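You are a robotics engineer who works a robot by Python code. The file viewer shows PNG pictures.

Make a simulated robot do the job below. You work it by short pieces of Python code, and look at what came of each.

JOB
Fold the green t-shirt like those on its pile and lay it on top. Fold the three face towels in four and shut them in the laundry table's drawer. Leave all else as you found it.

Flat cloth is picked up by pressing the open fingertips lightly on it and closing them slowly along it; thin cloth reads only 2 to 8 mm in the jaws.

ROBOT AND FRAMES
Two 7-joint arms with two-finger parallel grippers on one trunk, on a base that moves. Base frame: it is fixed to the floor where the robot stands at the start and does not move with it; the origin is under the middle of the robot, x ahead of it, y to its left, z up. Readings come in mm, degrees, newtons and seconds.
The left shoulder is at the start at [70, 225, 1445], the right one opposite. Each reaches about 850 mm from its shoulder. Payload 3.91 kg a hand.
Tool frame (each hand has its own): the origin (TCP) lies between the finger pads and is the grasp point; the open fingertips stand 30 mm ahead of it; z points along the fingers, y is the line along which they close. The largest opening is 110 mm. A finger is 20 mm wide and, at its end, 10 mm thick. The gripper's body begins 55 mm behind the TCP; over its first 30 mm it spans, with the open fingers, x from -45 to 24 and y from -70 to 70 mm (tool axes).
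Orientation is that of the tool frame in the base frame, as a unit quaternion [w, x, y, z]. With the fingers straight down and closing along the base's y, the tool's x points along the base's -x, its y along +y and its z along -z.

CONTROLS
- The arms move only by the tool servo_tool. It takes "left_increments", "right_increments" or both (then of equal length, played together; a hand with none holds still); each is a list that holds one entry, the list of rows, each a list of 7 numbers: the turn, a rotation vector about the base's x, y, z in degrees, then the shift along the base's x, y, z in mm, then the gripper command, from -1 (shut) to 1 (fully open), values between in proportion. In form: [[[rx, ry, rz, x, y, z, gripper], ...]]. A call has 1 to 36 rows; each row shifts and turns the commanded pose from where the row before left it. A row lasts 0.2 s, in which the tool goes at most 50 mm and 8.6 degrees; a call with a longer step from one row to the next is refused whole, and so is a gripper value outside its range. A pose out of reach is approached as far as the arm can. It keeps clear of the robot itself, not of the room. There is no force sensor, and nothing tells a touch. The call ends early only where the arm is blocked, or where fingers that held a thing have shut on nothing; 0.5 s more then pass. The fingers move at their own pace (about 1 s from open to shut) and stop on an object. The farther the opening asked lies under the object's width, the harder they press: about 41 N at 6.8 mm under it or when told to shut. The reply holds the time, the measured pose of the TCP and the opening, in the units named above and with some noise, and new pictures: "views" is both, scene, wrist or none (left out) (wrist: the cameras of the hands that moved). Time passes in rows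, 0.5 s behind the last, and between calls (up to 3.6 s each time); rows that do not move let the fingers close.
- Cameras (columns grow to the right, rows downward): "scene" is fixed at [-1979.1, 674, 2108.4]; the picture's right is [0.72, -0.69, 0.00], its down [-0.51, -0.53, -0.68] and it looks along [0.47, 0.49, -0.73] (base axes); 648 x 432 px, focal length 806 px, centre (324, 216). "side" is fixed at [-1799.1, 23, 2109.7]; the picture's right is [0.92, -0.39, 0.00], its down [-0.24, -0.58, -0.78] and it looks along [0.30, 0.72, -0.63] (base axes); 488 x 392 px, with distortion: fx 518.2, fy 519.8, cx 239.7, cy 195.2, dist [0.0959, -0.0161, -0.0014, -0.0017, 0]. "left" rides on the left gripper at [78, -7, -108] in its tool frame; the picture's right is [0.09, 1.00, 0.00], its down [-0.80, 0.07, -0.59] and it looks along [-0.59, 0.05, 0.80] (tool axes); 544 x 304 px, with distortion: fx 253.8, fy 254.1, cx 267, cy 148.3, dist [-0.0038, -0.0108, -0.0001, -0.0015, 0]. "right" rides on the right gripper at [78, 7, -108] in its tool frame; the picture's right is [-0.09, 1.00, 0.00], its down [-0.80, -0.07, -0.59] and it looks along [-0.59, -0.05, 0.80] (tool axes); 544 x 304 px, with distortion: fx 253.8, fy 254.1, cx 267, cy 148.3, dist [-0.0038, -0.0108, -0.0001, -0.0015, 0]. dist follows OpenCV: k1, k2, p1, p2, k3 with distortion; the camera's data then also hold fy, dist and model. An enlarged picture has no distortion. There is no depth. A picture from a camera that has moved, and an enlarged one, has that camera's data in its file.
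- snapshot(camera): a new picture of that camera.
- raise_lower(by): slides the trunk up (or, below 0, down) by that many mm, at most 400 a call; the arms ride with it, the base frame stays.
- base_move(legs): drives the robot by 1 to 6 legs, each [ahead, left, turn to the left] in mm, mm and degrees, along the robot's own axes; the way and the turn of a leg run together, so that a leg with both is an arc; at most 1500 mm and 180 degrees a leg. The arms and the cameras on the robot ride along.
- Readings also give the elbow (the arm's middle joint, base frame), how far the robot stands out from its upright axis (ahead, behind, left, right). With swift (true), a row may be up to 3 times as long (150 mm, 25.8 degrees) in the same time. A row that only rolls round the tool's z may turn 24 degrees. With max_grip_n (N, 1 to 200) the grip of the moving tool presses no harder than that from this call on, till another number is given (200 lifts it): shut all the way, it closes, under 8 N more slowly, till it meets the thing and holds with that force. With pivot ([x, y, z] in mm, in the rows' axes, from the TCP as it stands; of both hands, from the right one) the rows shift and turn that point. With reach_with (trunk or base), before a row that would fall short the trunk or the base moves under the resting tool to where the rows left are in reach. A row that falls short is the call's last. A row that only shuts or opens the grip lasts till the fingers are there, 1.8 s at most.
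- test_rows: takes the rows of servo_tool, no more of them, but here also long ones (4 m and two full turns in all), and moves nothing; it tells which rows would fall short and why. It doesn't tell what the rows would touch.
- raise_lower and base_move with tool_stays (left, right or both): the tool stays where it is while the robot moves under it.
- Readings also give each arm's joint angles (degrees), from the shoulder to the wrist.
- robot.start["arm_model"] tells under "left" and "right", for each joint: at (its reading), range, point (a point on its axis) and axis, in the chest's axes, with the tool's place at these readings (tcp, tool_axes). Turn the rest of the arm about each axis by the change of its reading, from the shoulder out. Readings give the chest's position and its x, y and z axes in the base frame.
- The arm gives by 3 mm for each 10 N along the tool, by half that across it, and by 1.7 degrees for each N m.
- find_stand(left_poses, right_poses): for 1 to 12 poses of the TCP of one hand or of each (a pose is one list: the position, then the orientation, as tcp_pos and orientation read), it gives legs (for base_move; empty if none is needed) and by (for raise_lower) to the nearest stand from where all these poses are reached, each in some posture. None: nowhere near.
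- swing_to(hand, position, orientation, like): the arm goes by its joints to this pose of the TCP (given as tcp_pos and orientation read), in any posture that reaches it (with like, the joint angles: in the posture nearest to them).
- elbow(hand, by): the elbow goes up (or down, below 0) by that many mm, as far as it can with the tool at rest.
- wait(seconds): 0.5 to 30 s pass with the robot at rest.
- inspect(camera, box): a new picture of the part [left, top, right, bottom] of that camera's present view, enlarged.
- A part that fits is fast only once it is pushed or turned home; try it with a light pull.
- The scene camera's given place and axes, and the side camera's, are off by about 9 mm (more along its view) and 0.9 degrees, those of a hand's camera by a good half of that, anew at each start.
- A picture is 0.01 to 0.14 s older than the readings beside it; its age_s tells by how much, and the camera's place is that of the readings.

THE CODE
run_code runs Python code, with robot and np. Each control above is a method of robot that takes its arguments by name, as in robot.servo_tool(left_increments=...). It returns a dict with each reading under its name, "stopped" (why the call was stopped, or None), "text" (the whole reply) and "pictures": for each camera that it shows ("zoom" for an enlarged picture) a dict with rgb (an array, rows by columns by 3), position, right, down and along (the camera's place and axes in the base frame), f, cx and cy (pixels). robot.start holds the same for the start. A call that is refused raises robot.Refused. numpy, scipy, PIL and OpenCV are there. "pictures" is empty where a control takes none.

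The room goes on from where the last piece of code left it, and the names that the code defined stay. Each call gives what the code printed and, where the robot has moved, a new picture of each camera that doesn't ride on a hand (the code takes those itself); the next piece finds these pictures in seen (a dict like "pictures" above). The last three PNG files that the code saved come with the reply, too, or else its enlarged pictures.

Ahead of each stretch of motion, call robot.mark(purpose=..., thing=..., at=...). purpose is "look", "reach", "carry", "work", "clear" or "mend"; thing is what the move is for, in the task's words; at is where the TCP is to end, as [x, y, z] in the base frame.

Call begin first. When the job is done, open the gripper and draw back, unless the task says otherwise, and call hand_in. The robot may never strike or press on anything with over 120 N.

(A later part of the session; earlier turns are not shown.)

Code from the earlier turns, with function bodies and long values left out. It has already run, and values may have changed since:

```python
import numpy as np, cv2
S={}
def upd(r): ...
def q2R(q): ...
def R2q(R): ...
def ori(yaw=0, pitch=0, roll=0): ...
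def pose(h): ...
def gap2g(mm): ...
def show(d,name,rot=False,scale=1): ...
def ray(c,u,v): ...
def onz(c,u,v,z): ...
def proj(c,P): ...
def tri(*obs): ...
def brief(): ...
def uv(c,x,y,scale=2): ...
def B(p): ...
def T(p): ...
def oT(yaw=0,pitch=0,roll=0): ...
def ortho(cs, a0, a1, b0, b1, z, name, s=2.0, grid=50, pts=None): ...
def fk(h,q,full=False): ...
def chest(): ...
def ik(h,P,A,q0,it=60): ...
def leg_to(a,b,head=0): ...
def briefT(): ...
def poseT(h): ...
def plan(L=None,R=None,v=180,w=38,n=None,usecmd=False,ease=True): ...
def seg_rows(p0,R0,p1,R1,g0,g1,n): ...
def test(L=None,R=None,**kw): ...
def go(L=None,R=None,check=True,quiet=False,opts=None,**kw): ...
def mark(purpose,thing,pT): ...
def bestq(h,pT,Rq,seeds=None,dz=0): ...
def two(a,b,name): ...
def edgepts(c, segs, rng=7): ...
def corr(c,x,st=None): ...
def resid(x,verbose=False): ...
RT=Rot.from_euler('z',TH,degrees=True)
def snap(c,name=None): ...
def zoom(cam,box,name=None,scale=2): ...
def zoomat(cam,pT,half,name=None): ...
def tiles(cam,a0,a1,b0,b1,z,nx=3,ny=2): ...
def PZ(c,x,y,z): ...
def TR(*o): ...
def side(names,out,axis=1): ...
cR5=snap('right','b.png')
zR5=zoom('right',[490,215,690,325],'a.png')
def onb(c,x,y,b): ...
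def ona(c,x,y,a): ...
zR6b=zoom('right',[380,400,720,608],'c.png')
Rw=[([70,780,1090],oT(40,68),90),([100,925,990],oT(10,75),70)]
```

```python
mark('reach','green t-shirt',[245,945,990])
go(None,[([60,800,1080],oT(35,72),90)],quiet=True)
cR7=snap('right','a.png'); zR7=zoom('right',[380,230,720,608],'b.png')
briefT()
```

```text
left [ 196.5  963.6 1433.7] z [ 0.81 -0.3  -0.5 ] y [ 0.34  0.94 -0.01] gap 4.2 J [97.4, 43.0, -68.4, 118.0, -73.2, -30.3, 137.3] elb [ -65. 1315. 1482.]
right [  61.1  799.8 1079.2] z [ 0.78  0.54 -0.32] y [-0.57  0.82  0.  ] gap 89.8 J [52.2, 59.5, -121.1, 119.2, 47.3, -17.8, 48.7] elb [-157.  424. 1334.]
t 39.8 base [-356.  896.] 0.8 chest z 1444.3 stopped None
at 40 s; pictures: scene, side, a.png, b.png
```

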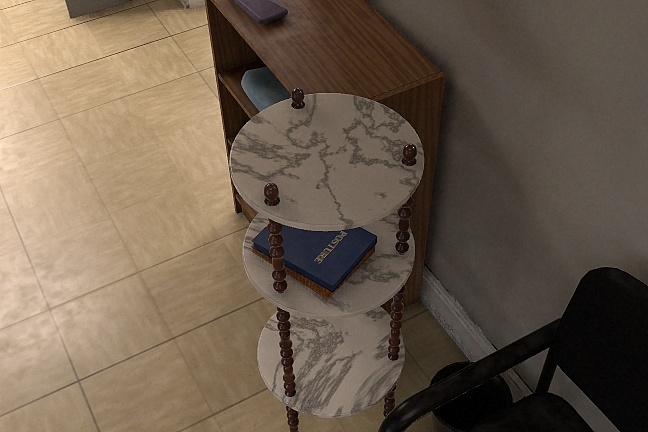

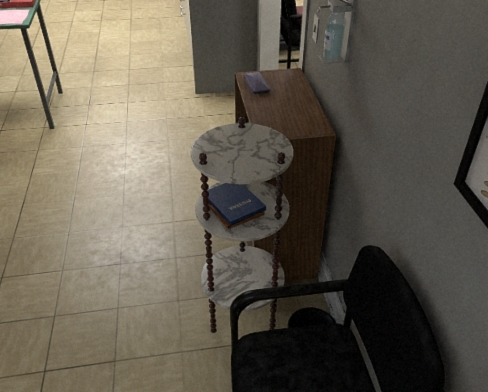

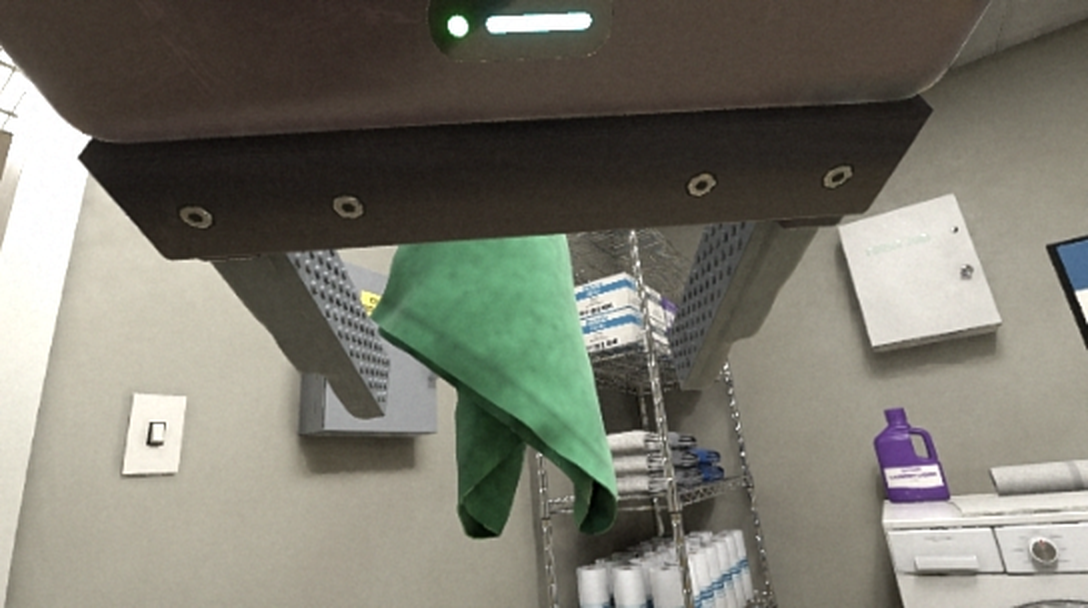

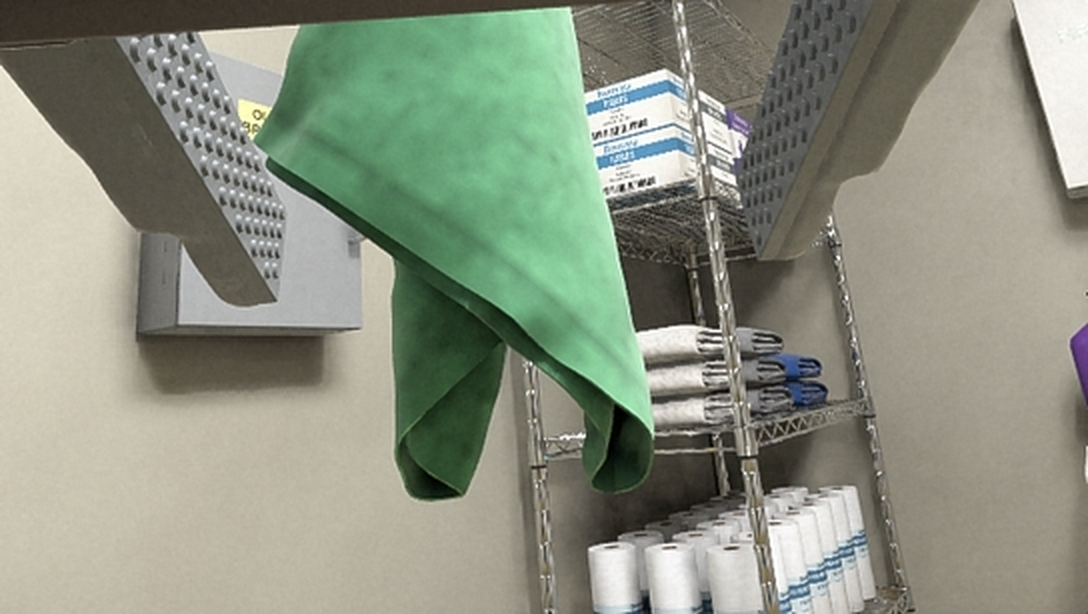

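```python
z7a=zoom('right',[520,430,680,550],'a.png'); z7b=zoom('right',[330,260,490,380],'b.png'); z7c=zoom('right',[420,430,580,550],'c.png')
print('C1',TR((zR5,538,541),(zR7,612,492)),TR((zR5,538,541),(zR7,592,487)),TR((zR5,538,541),(zR7,635,487)))
print('C2',TR((zR6b,280,330),(zR7,255,145)),TR((zR6b,300,357),(zR7,265,165)))
print('sleeve',TR((zR5,123,243),(zR7,400,440)),TR((zR5,123,243),(zR7,412,495)))
```

```text
C1 (array([ 238.2,  887.7, 1000.8]), [2.1, 2.1]) (array([ 238.7,  894.9, 1000.4]), [4.7, 4.7]) (array([ 237.1,  878. , 1003.7]), [0.7, 0.7])
C2 (array([ 140.6,  956.5, 1124.8]), [10.0, 10.0]) (array([ 145.4,  955.9, 1117.3]), [11.0, 11.0])
sleeve (array([ 183.7,  941.4, 1028.6]), [0.3, 0.3]) (array([ 185. ,  942. , 1018.9]), [9.5, 9.5])
at 40 s; pictures: a.png, b.png, c.png
```

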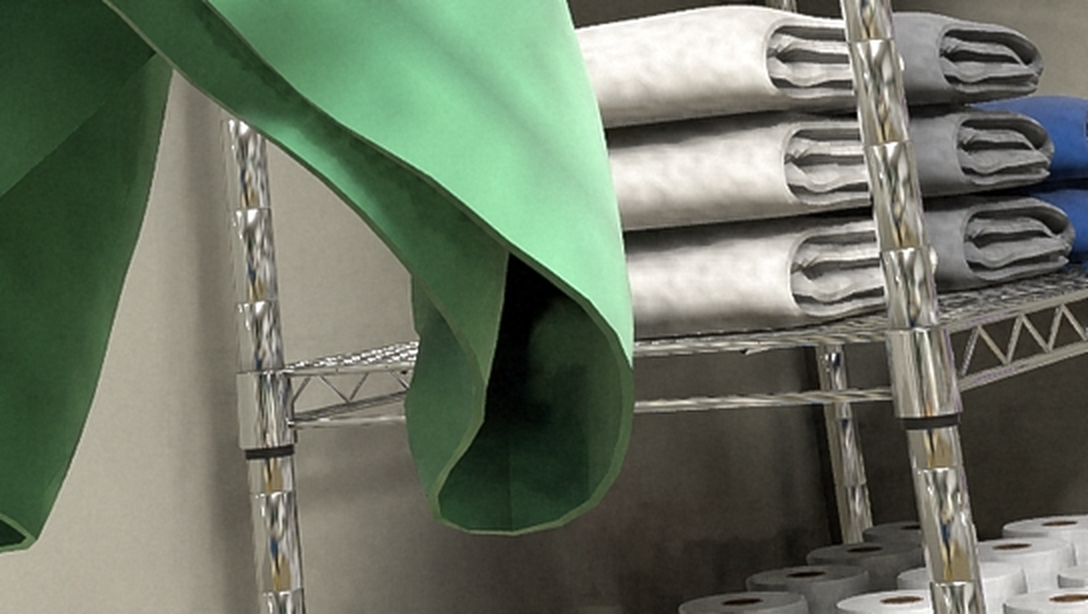

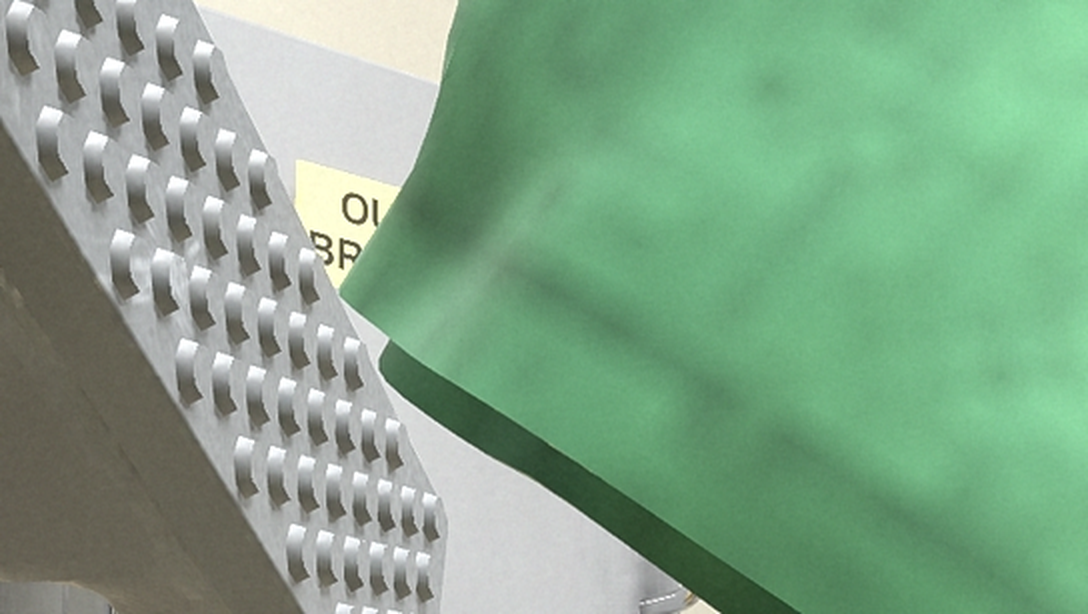

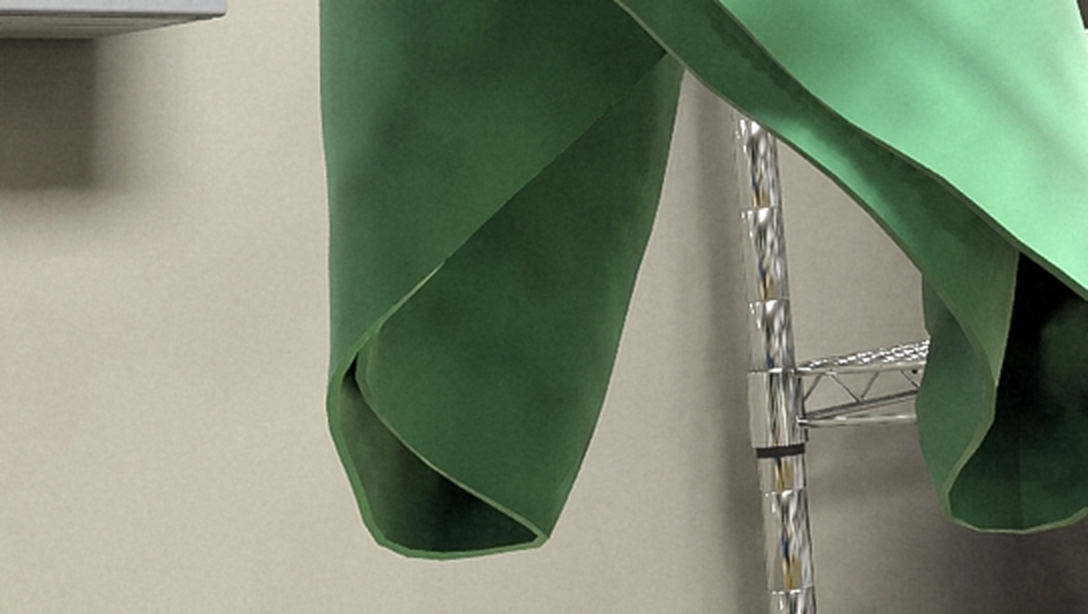

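```python
o=oT(20,90); C1=np.array([238,886,1016.]); dz=np.array([np.cos(np.radians(20)),np.sin(np.radians(20)),0])
print(test(None,[(C1-75*dz,o,56),(C1-10*dz,o,56)]))
go(None,[(C1-75*dz,o,56)])
cR8=snap('right','a.png'); z8=zoom('right',[400,280,700,520],'b.png')
```

```text
(6, 'every row is in reach')
left [ 196.4  964.6 1433.6] z [ 0.81 -0.3  -0.5 ] y [ 0.34  0.94 -0.01] gap 4.2 J [97.3, 43.1, -68.4, 118.2, -73.2, -30.4, 137.4] elb [ -65. 1315. 1482.]
right [ 168.2  860.4 1015.8] z [0.94 0.34 0.01] y [-0.34  0.94 -0.  ] gap 55.5 J [35.9, 24.3, -108.1, 72.5, 68.4, -15.5, 54.4] elb [-125.  567. 1214.]
t 42.0 base [-356.  896.] 0.8 chest z 1444.8 stopped None
at 43 s; pictures: scene, side, a.png, b.png
```

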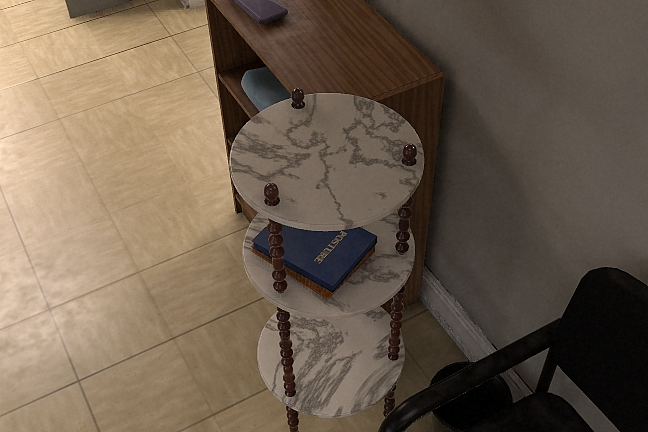

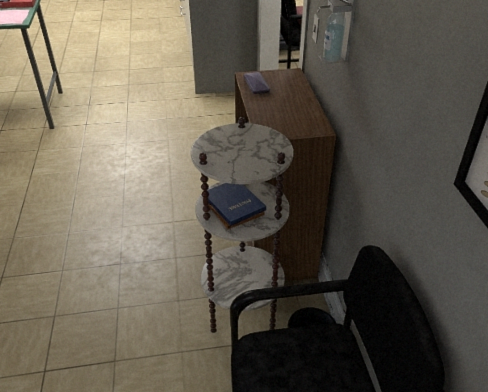

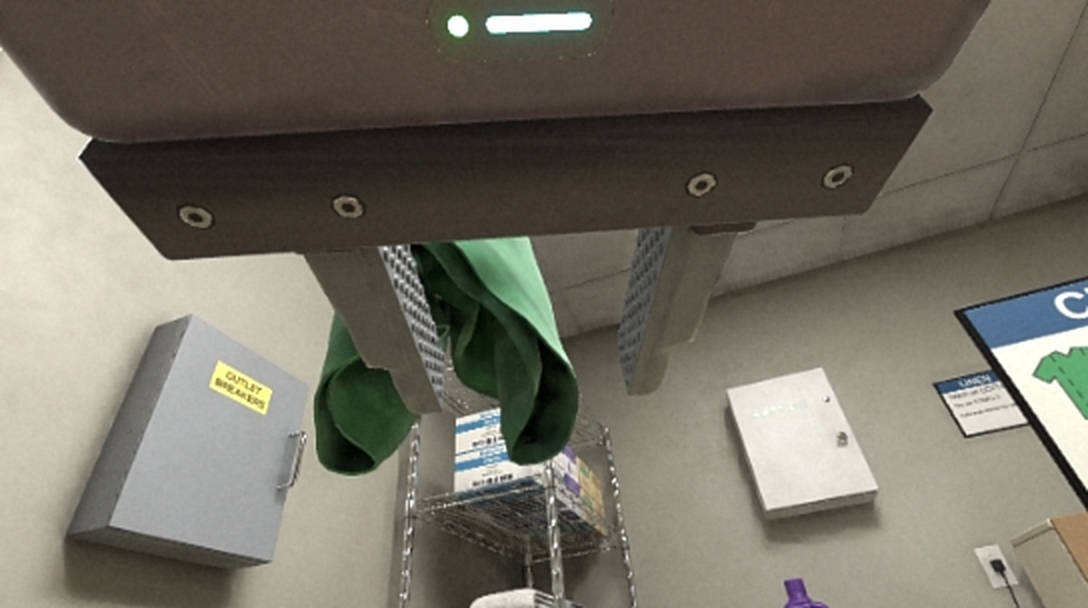

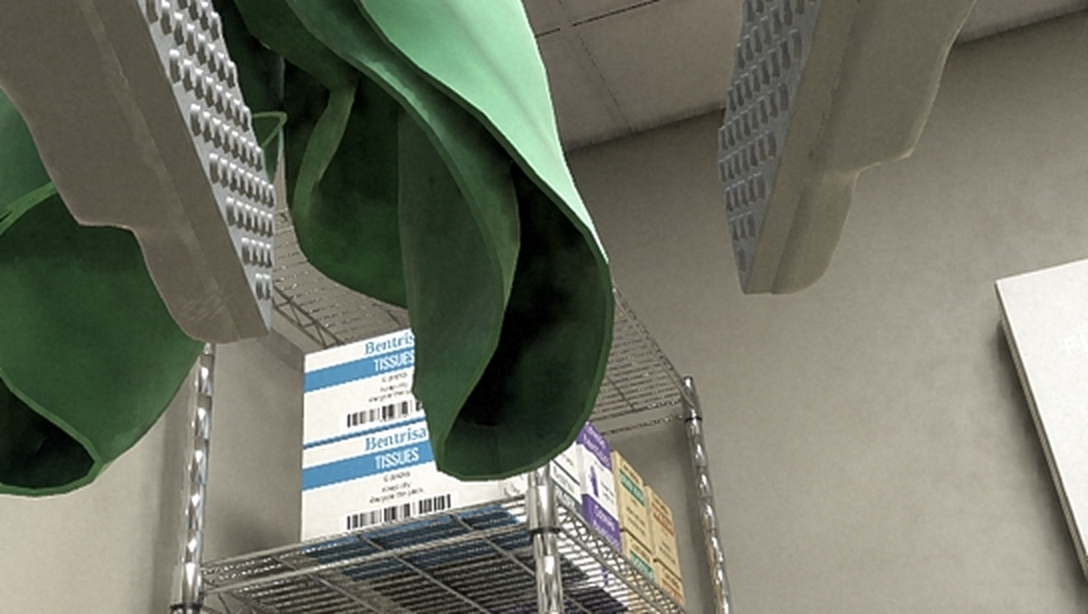

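```python
k1=TR((z8,438,468),(z7a,435,515)); k2=TR((z8,609,265),(z7a,633,365)); k3=TR((z8,490,478),(z7a,510,534),(zR5,538,541)); print(k1,k2,k3)
p,R=poseT('right'); Rt=RT.inv()*R
for k in(k1,k2,k3): print(Rt.inv().apply(k[0]-p).round(1))
```

```text
(array([ 236.7,  897.2, 1005.2]), [0.4, 0.4]) (array([ 221.3,  862.5, 1021.8]), [1.5, 1.5]) (array([ 238. ,  888.2, 1001.3]), [2.0, 1.4, 2.7])
[11.1 11.5 76.8]
[ -5.6 -16.   50.7]
[15.   2.6 75. ]
at 43 s; pictures: none, as the robot has not moved
```

```python
tgt=p+Rt.apply([-1,-2,63])
go(None,[(tgt,o,56),(None,None,0),(None,None,0)],n=[3,5,2])
c=snap('right','a.png')
```

```text
left [ 196.4  964.7 1433.7] z [ 0.81 -0.3  -0.5 ] y [ 0.34  0.94 -0.01] gap 4.2 J [98.4, 43.3, -69.5, 118.3, -72.7, -29.9, 137.7] elb [ -66. 1316. 1485.]
right [ 228.1  879.5 1017.9] z [ 0.94  0.34 -0.  ] y [-0.34  0.94  0.  ] gap 2.8 J [39.8, 18.6, -105.3, 62.5, 60.2, -16.2, 61.5] elb [-103.  597. 1218.]
t 50.5 base [-356.  896.] 0.8 chest z 1444.3 stopped None
at 51 s; pictures: scene, side, a.png
```

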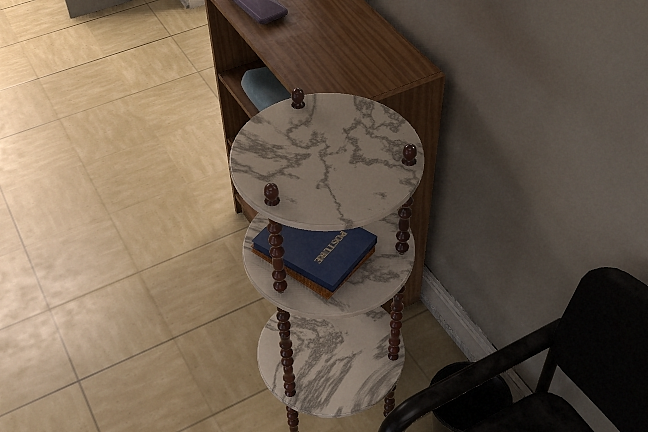

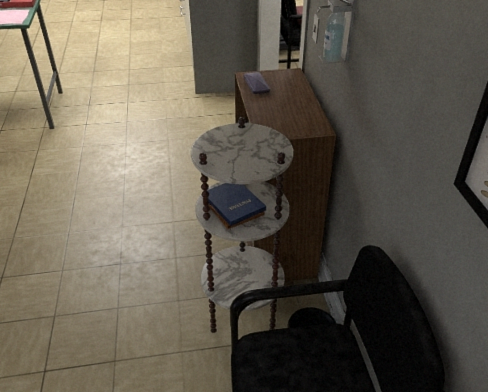

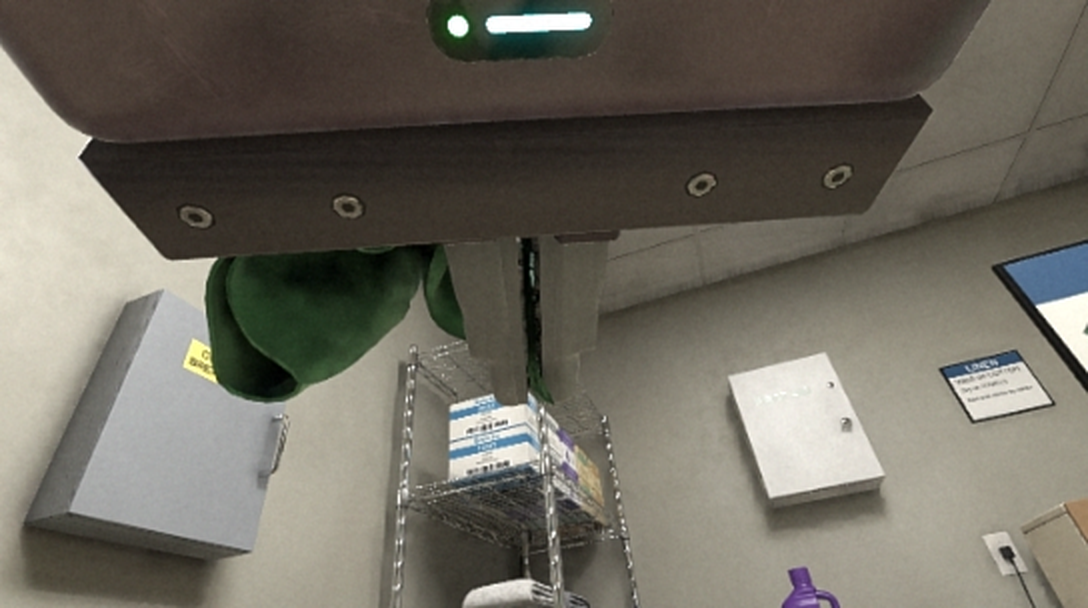

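```python
Lw=[([200,1110,1300],oT(-50,55),0),([190,1090,1140],oT(-65,50),0)]
Rw=[([210,810,1200],oT(50,65),0),([200,860,1410],oT(65,40),0)]
L2=[([190,1100,1140],oT(-65,50),70),([120,1230,1130],oT(-65,65),110)]
print(test(Lw+L2,Rw+[(None,)]*2))
for o_ in bestq('right',*Rw[1][:2]): print(o_)
for o_ in bestq('left',*L2[1][:2]): print(o_)
```

```text
(19, 'every row is in reach')
([114.0, 40.0, -91.0, 95.0, -60.0, 22.0, 94.0], 0.0, 24, [-60.0, 495.0, 1540.0])
([49.0, -23.0, 0.0, 100.0, 24.0, -115.0, -67.0], 75.5, 0, [-65.0, 791.0, 1277.0])
([114.0, 40.0, -91.0, 95.0, -60.0, 22.0, 94.0], 0.0, 24, [-60.0, 495.0, 1540.0])
([114.0, 40.0, -91.0, 95.0, -60.0, 22.0, 94.0], 0.0, 24, [-60.0, 495.0, 1540.0])
([41.0, 83.0, -70.0, 92.0, -19.0, 47.0, 48.0], 0.0, 52, [-250.0, 1417.0, 1406.0])
([52.0, -18.0, 88.0, 93.0, -7.0, -115.0, -117.0], 101.1, 0, [-58.0, 1050.0, 1267.0])
([51.0, -18.0, 86.0, 93.0, -4.0, -115.0, -119.0], 100.4, 0, [-61.0, 1050.0, 1262.0])
([76.0, 22.0, 127.0, 71.0, 84.0, -46.0, -172.0], 460.7, 0, [-29.0, 1251.0, 1365.0])
at 51 s; pictures: scene, side
```

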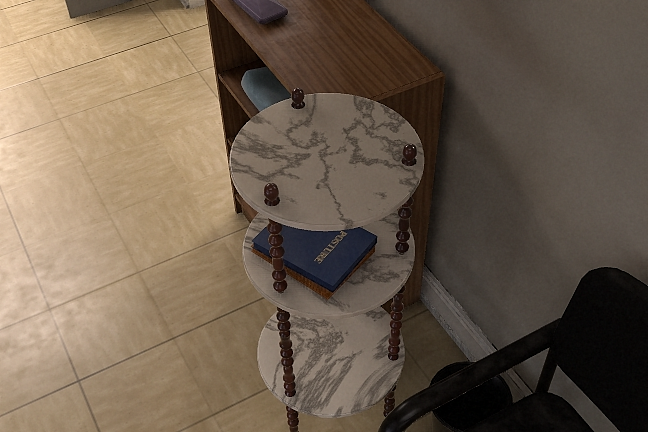

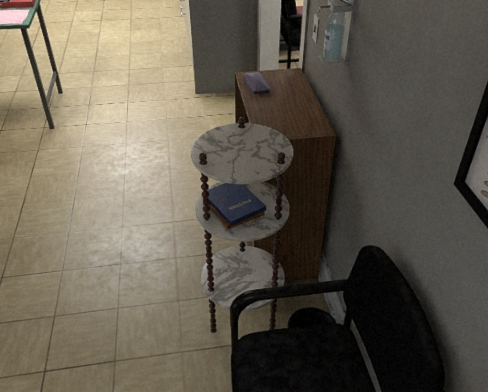

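```python
def bestq(h,pT,Rq,seeds=None,dz=0):
    cp,cA=chest(); cp=cp+[0,0,dz]; P=cA.T@(B(pT)-cp); A=cA.T@Rq.as_matrix(); out=[]
    for q0 in (seeds or [S[h+'_joint angles'],[10,15,-15,90,0,-80,0],[60,40,-60,100,-50,-50,90]]):
        q,e,mg,el=ik(h,P,A,q0); out.append((q.round().tolist(),round(float(e),1),round(float(mg)),T(cp+cA@el).round().tolist()))
    return out
mark('work','green t-shirt',Rw[1][0])
go(Lw,Rw,v=200)
cL9=snap('left','a.png'); cR9=snap('right','b.png')
```

```text
left [ 191.  1088.1 1140.2] z [ 0.33 -0.69 -0.64] y [0.91 0.42 0.  ] gap 4.0 J [67.0, 64.5, -83.7, 96.9, -35.2, 17.6, 57.2] elb [-157. 1386. 1389.]
right [ 199.9  860.1 1410. ] z [ 0.27  0.58 -0.77] y [-0.91  0.42  0.  ] gap 2.8 J [116.4, 41.1, -94.2, 96.8, -58.0, 23.3, 95.4] elb [ -68.  492. 1549.]
t 54.1 base [-356.  896.] 0.8 chest z 1443.9 stopped None
at 55 s; pictures: scene, side, a.png, b.png
```

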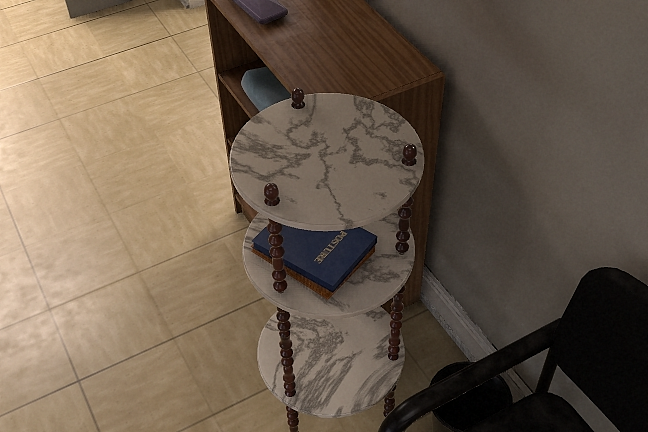

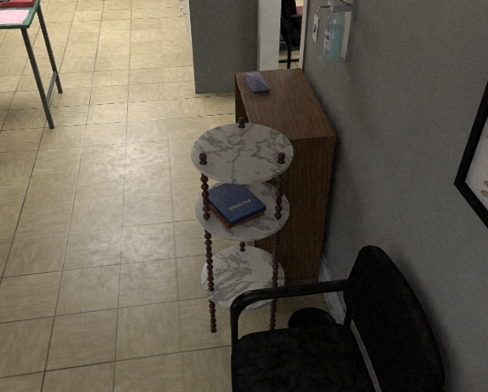

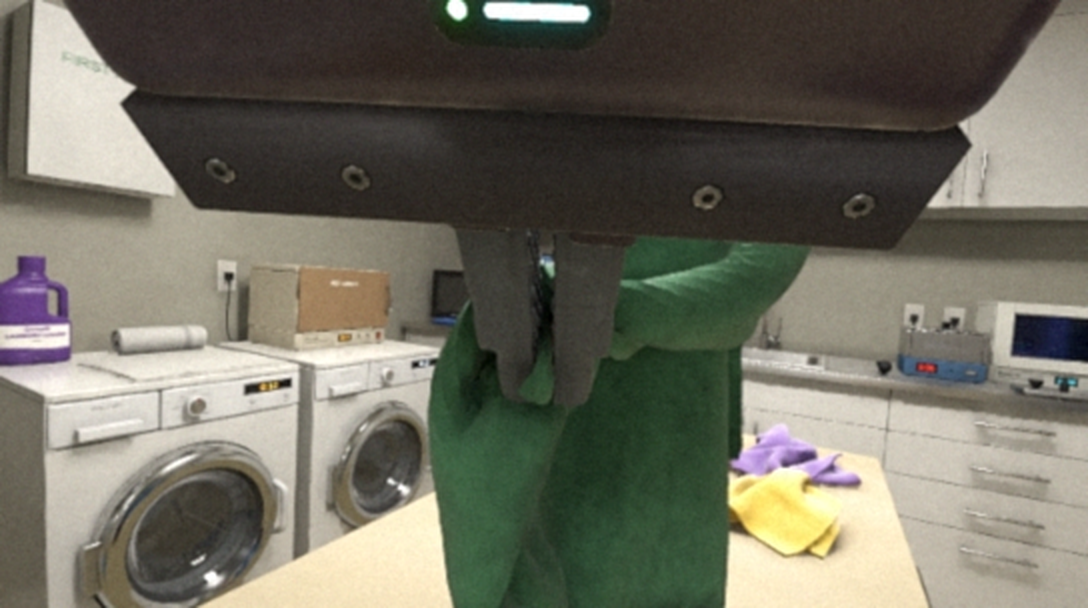

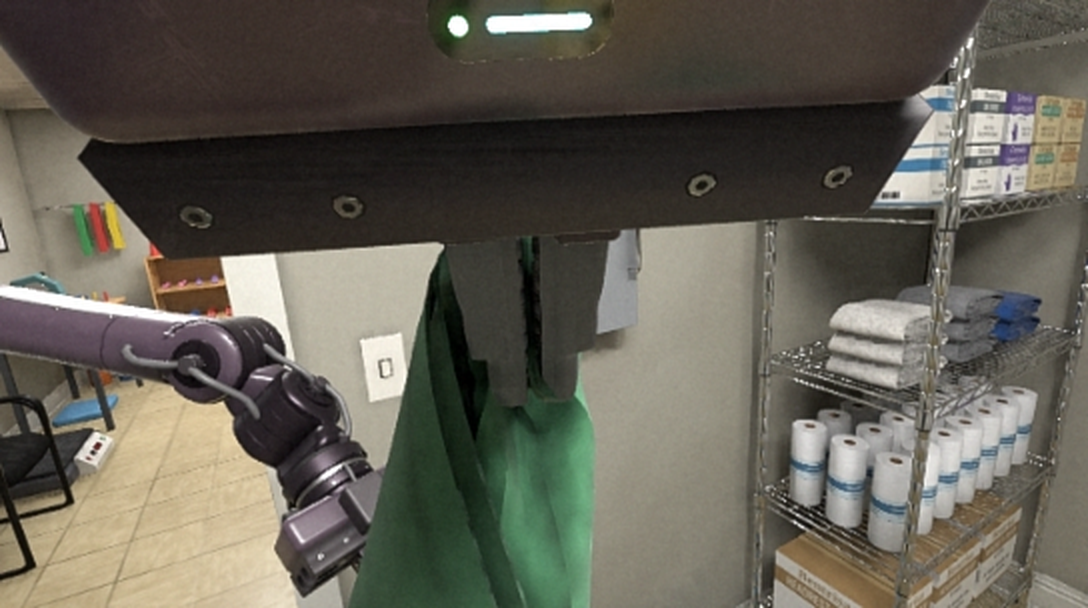

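```python
mark('clear','green t-shirt',L2[1][0])
go([([190,1095,1138],oT(-65,50),70),([120,1230,1130],oT(-65,65),110)],n=[4,6])
cL10=snap('left','a.png'); z10=zoom('left',[340,230,760,608],'b.png')
```

```text
left [ 119.6 1230.2 1130.4] z [ 0.38 -0.82 -0.42] y [ 0.91  0.42 -0.  ] gap 110.0 J [52.2, 83.8, -83.4, 93.0, -15.1, 46.7, 49.8] elb [-252. 1419. 1414.]
right [ 199.9  860.9 1409.8] z [ 0.27  0.58 -0.77] y [-0.91  0.42  0.  ] gap 2.8 J [116.3, 41.0, -94.3, 96.6, -57.9, 23.4, 95.2] elb [ -68.  492. 1549.]
t 57.6 base [-356.  896.] 0.8 chest z 1443.9 stopped None
at 58 s; pictures: scene, side, a.png, b.png
```

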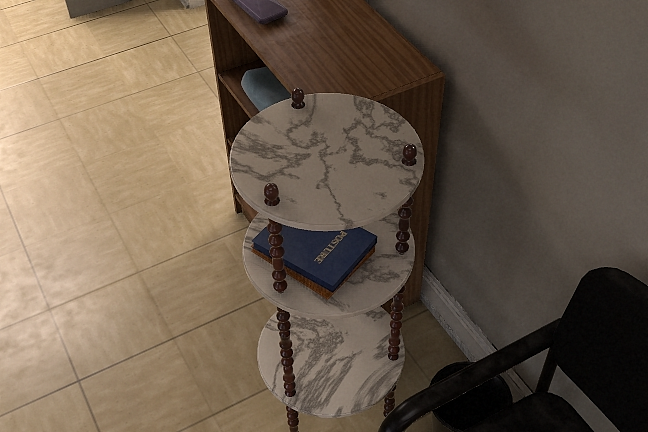

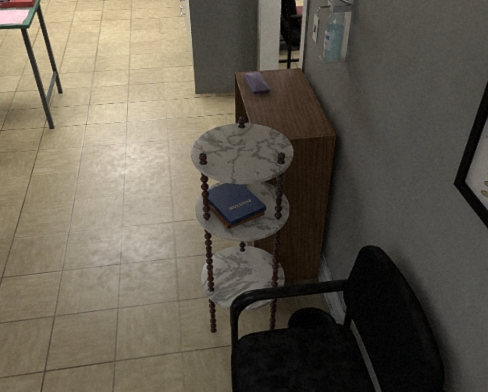

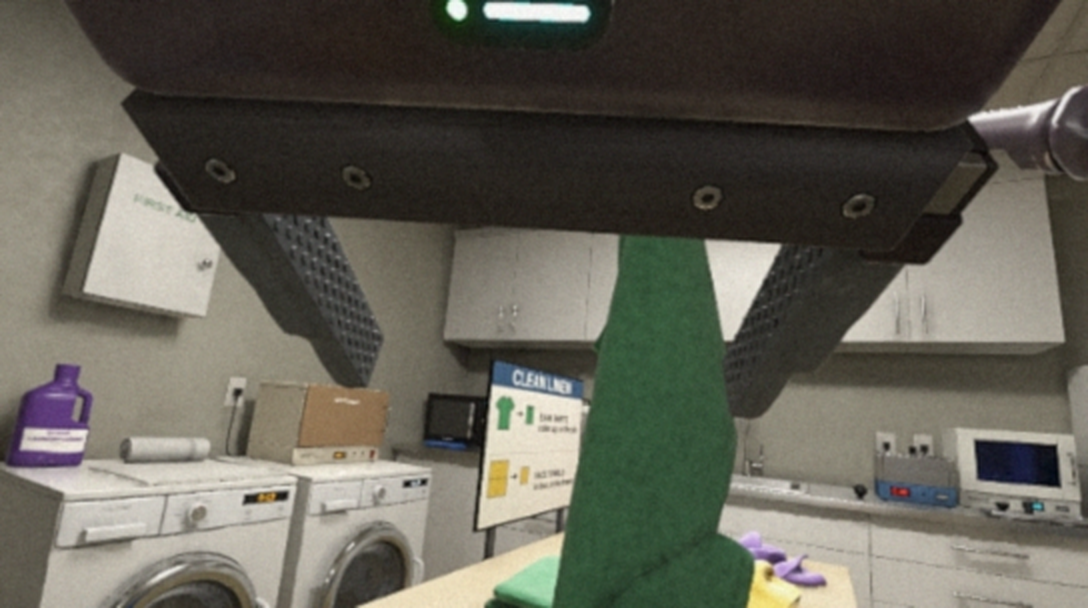

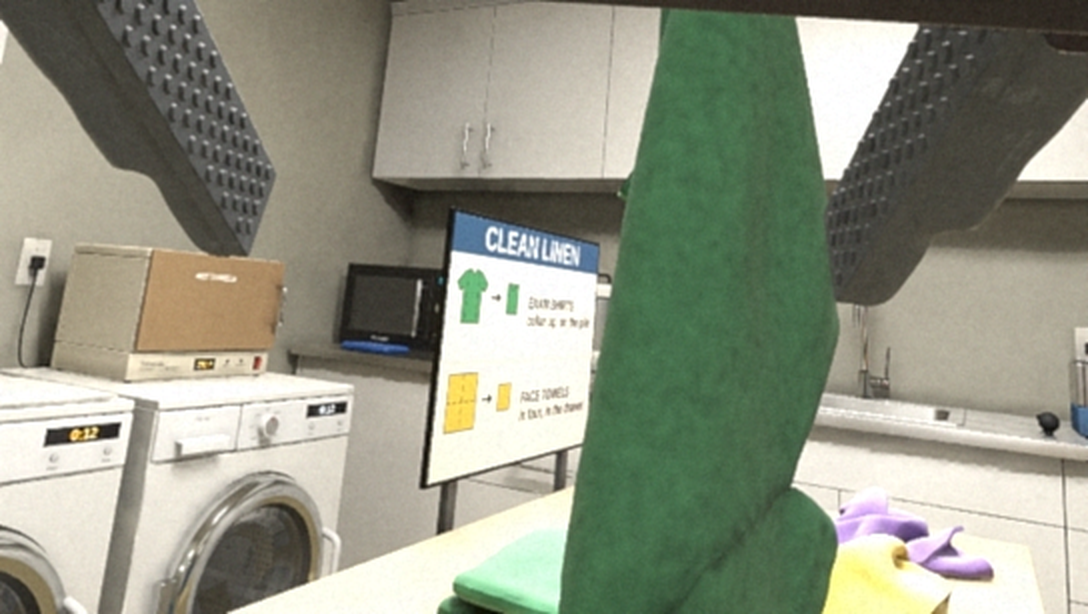

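```python
def showg(c,name,g=0.6,scale=2):
    im=(255*(c['rgb']/255.)**g).clip(0,255).astype(np.uint8); show(im,name,True,scale)
for x,y in [(838,320),(795,490),(620,190),(835,530)]: print(onb(z10,x,y,870))
za=zoom('left',[580,240,800,440]); showg(za,'a.png'); zb=zoom('left',[550,410,800,608]); showg(zb,'b.png')
c=snap('right'); showg(c,'c.png')
```

```text
[ 122.1  870.  1106.2]
[ 142.9  870.  1016.3]
[ 253.8  870.  1175.3]
[ 122.4  870.  1000.3]
at 61 s; pictures: a.png, b.png, c.png
```

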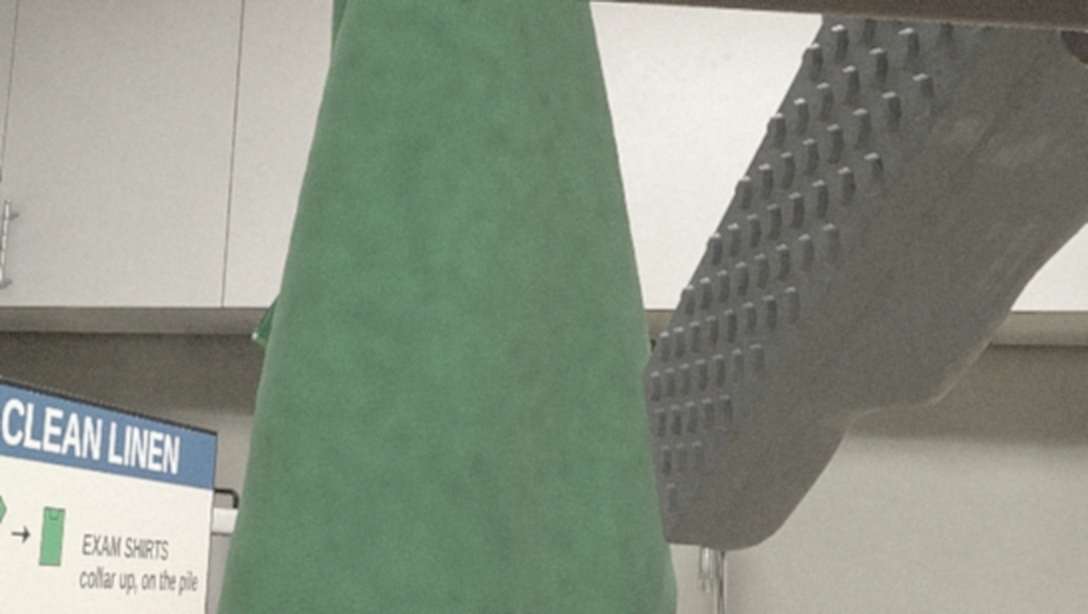

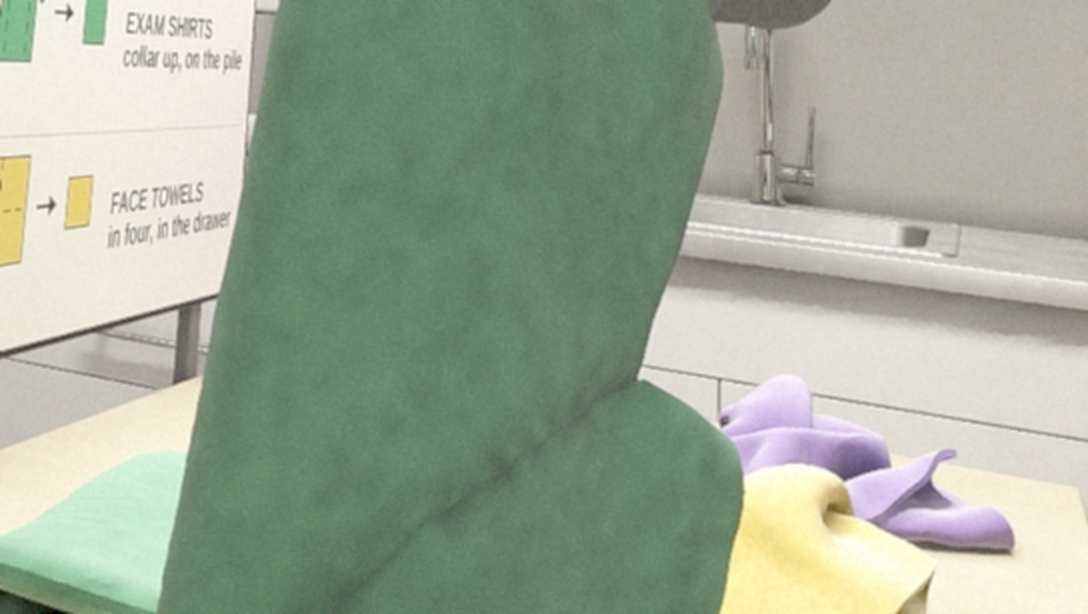

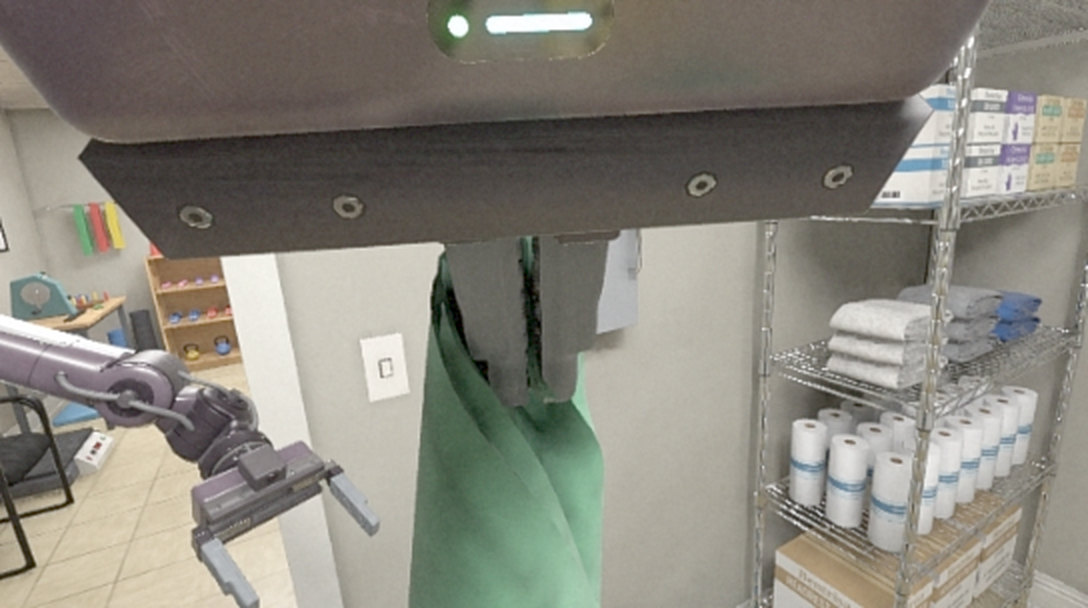

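```python
Lw=[([30,1010,1095],oT(-18,68),110)]
for yaw in (0,-10,-20):
    Rw=[([260,910,1420],oT(yaw,55),0)]
    print(yaw,test(Lw,Rw),bestq('right',*Rw[0][:2])[0])
print(bestq('left',*Lw[0][:2])[0])
```

```text
0 (9, 'every row is in reach') ([116.0, 13.0, -94.0, 89.0, -79.0, -28.0, 164.0], 0.0, 5, [-16.0, 629.0, 1572.0])
-10 (11, 'right hand would fall short: row 11 (row 11: joint 5, 7 at its end (1 is at the shoulder); short by 3.0 mm and 3.0 degrees; another posture of the arm reaches the last pose; with reach_with the robot looks for a place from which the rows are in reach)') ([119.0, 5.0, -97.0, 82.0, -84.0, -26.0, 172.0], 16.1, 0, [-19.0, 669.0, 1586.0])
-20 (12, 'right hand would fall short: row 11, 12 (row 11: joint 5, 7 at its end (1 is at the shoulder); short by 5.0 mm and 6.0 degrees; another posture of the arm reaches the last pose; with reach_with the robot looks for a place from which the rows are in reach)') ([120.0, -3.0, -101.0, 73.0, -84.0, -23.0, 172.0], 66.7, 0, [-25.0, 712.0, 1592.0])
([-0.0, 55.0, -70.0, 128.0, 48.0, -26.0, 24.0], 0.0, 16, [-287.0, 1357.0, 1255.0])
at 61 s; pictures: scene, side
```

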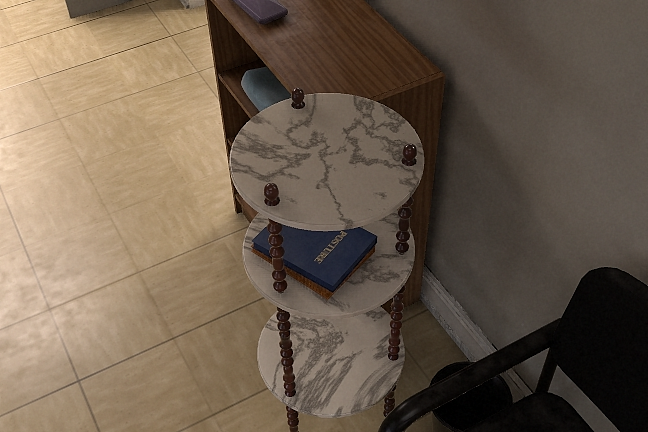

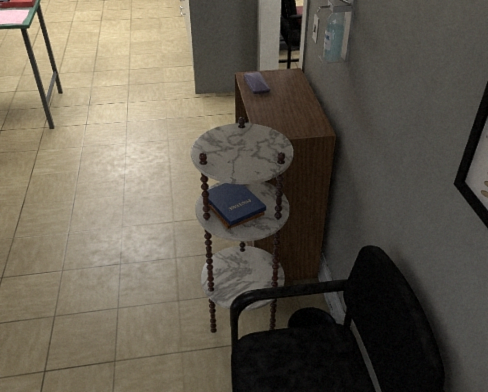

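```python
Rw=[([260,915,1425],oT(0,55),0)]
mark('reach','green t-shirt',Lw[0][0])
go(Lw,Rw,w=32)
cL11=snap('left'); showg(cL11,'a.png',0.7); z11=zoom('left',[340,230,760,608]); showg(z11,'b.png',0.7); cR11=snap('right','c.png')
```

```text
left [  30.3 1009.2 1095.9] z [ 0.88 -0.29 -0.38] y [0.31 0.95 0.  ] gap 110.0 J [25.0, 56.6, -99.2, 127.0, 60.3, -30.1, 28.8] elb [-220. 1362. 1280.]
right [ 260.1  913.8 1425.5] z [ 0.82 -0.   -0.57] y [-0.  1. -0.] gap 2.8 J [119.3, 11.9, -96.9, 89.0, -77.4, -25.3, 166.2] elb [ -25.  633. 1589.]
t 63.8 base [-356.  896.] 0.8 chest z 1445.6 stopped None
at 65 s; pictures: scene, side, a.png, b.png, c.png
```

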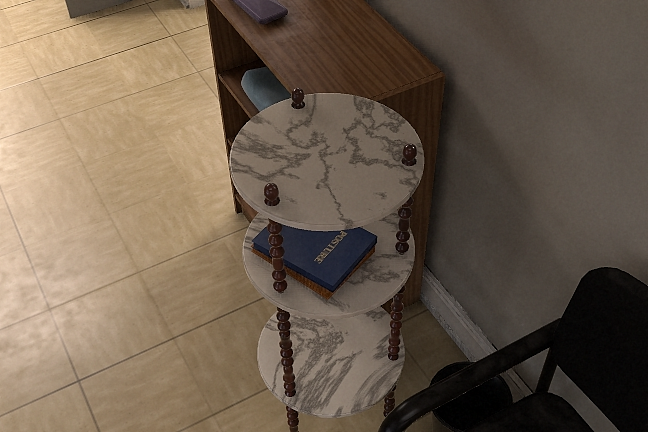

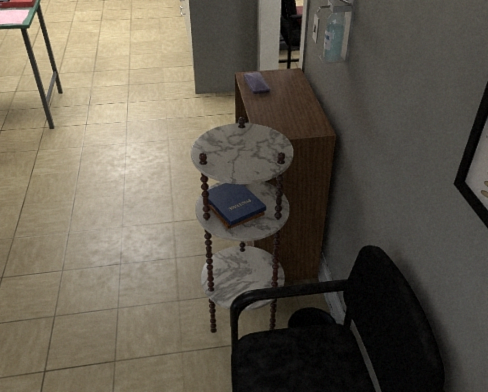

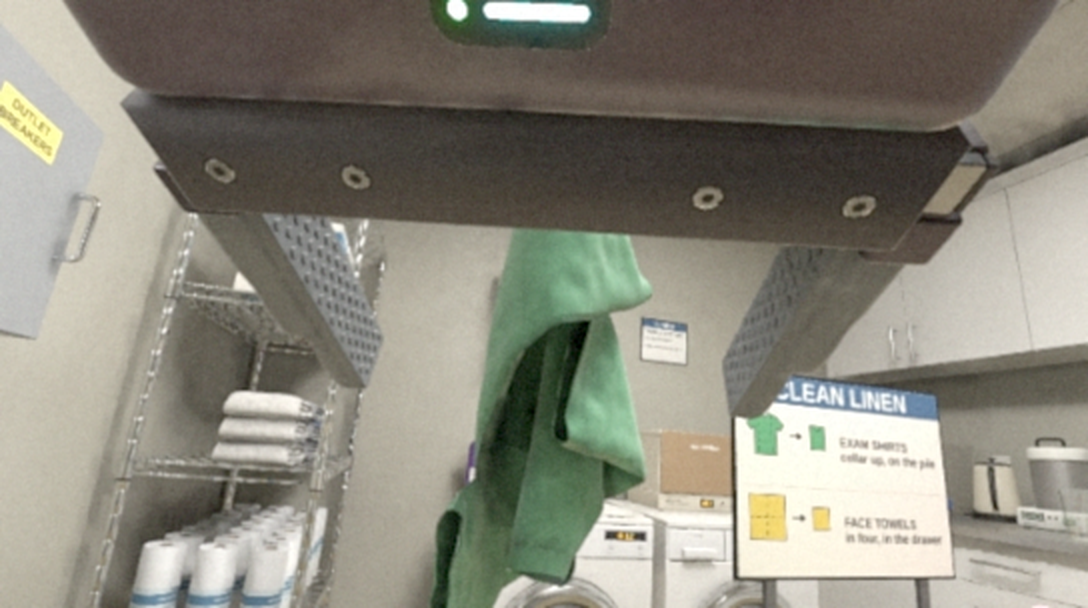

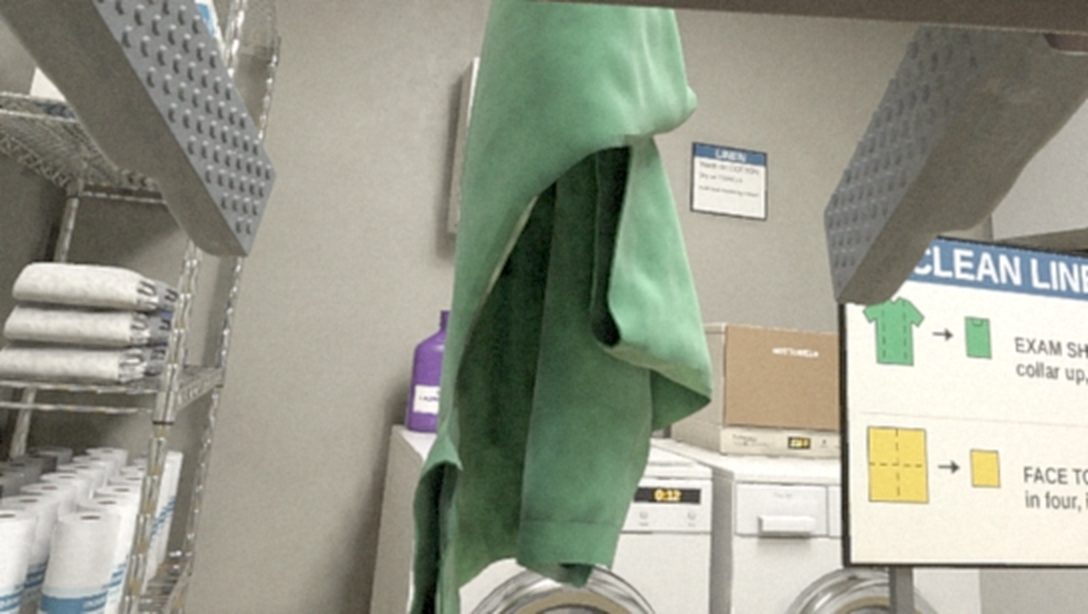

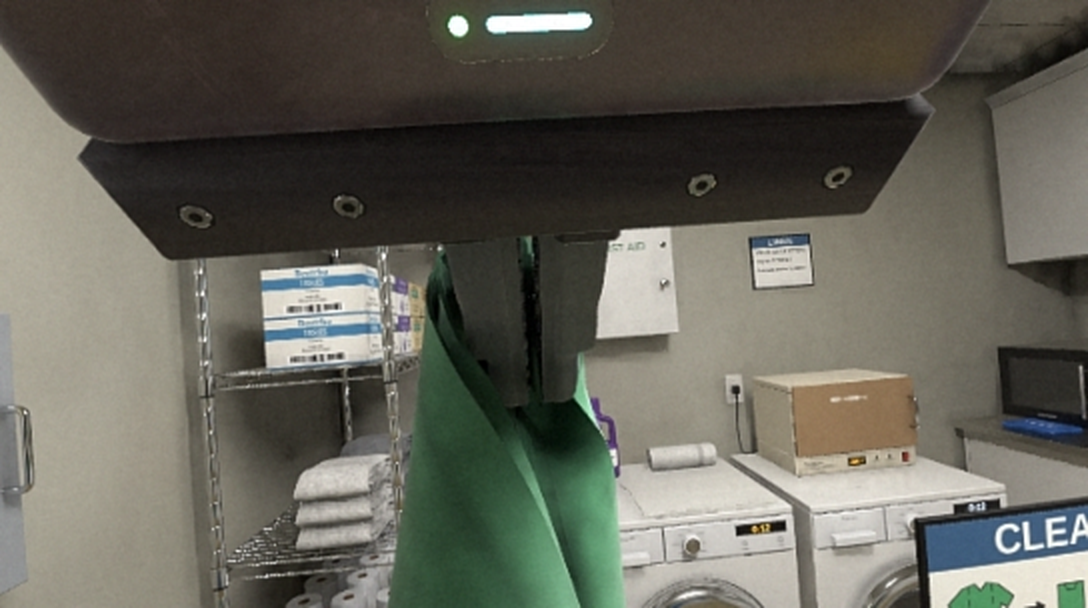

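```python
for x,y in [(697,100),(440,450),(612,345),(710,402),(640,145),(560,560)]: print(ona(z11,x,y,230))
z11a=zoom('left',[540,232,720,350]); showg(z11a,'a.png',0.8); z11b=zoom('left',[460,400,700,600]); showg(z11b,'b.png',0.7)
```

```text
[ 230.   884.9 1176.6]
[ 230.   986.1 1023.3]
[ 230.   919.6 1066.3]
[ 230.   874.8 1046.4]
[ 230.   911.6 1151.8]
[230.  936.  985.9]
at 68 s; pictures: a.png, b.png
```

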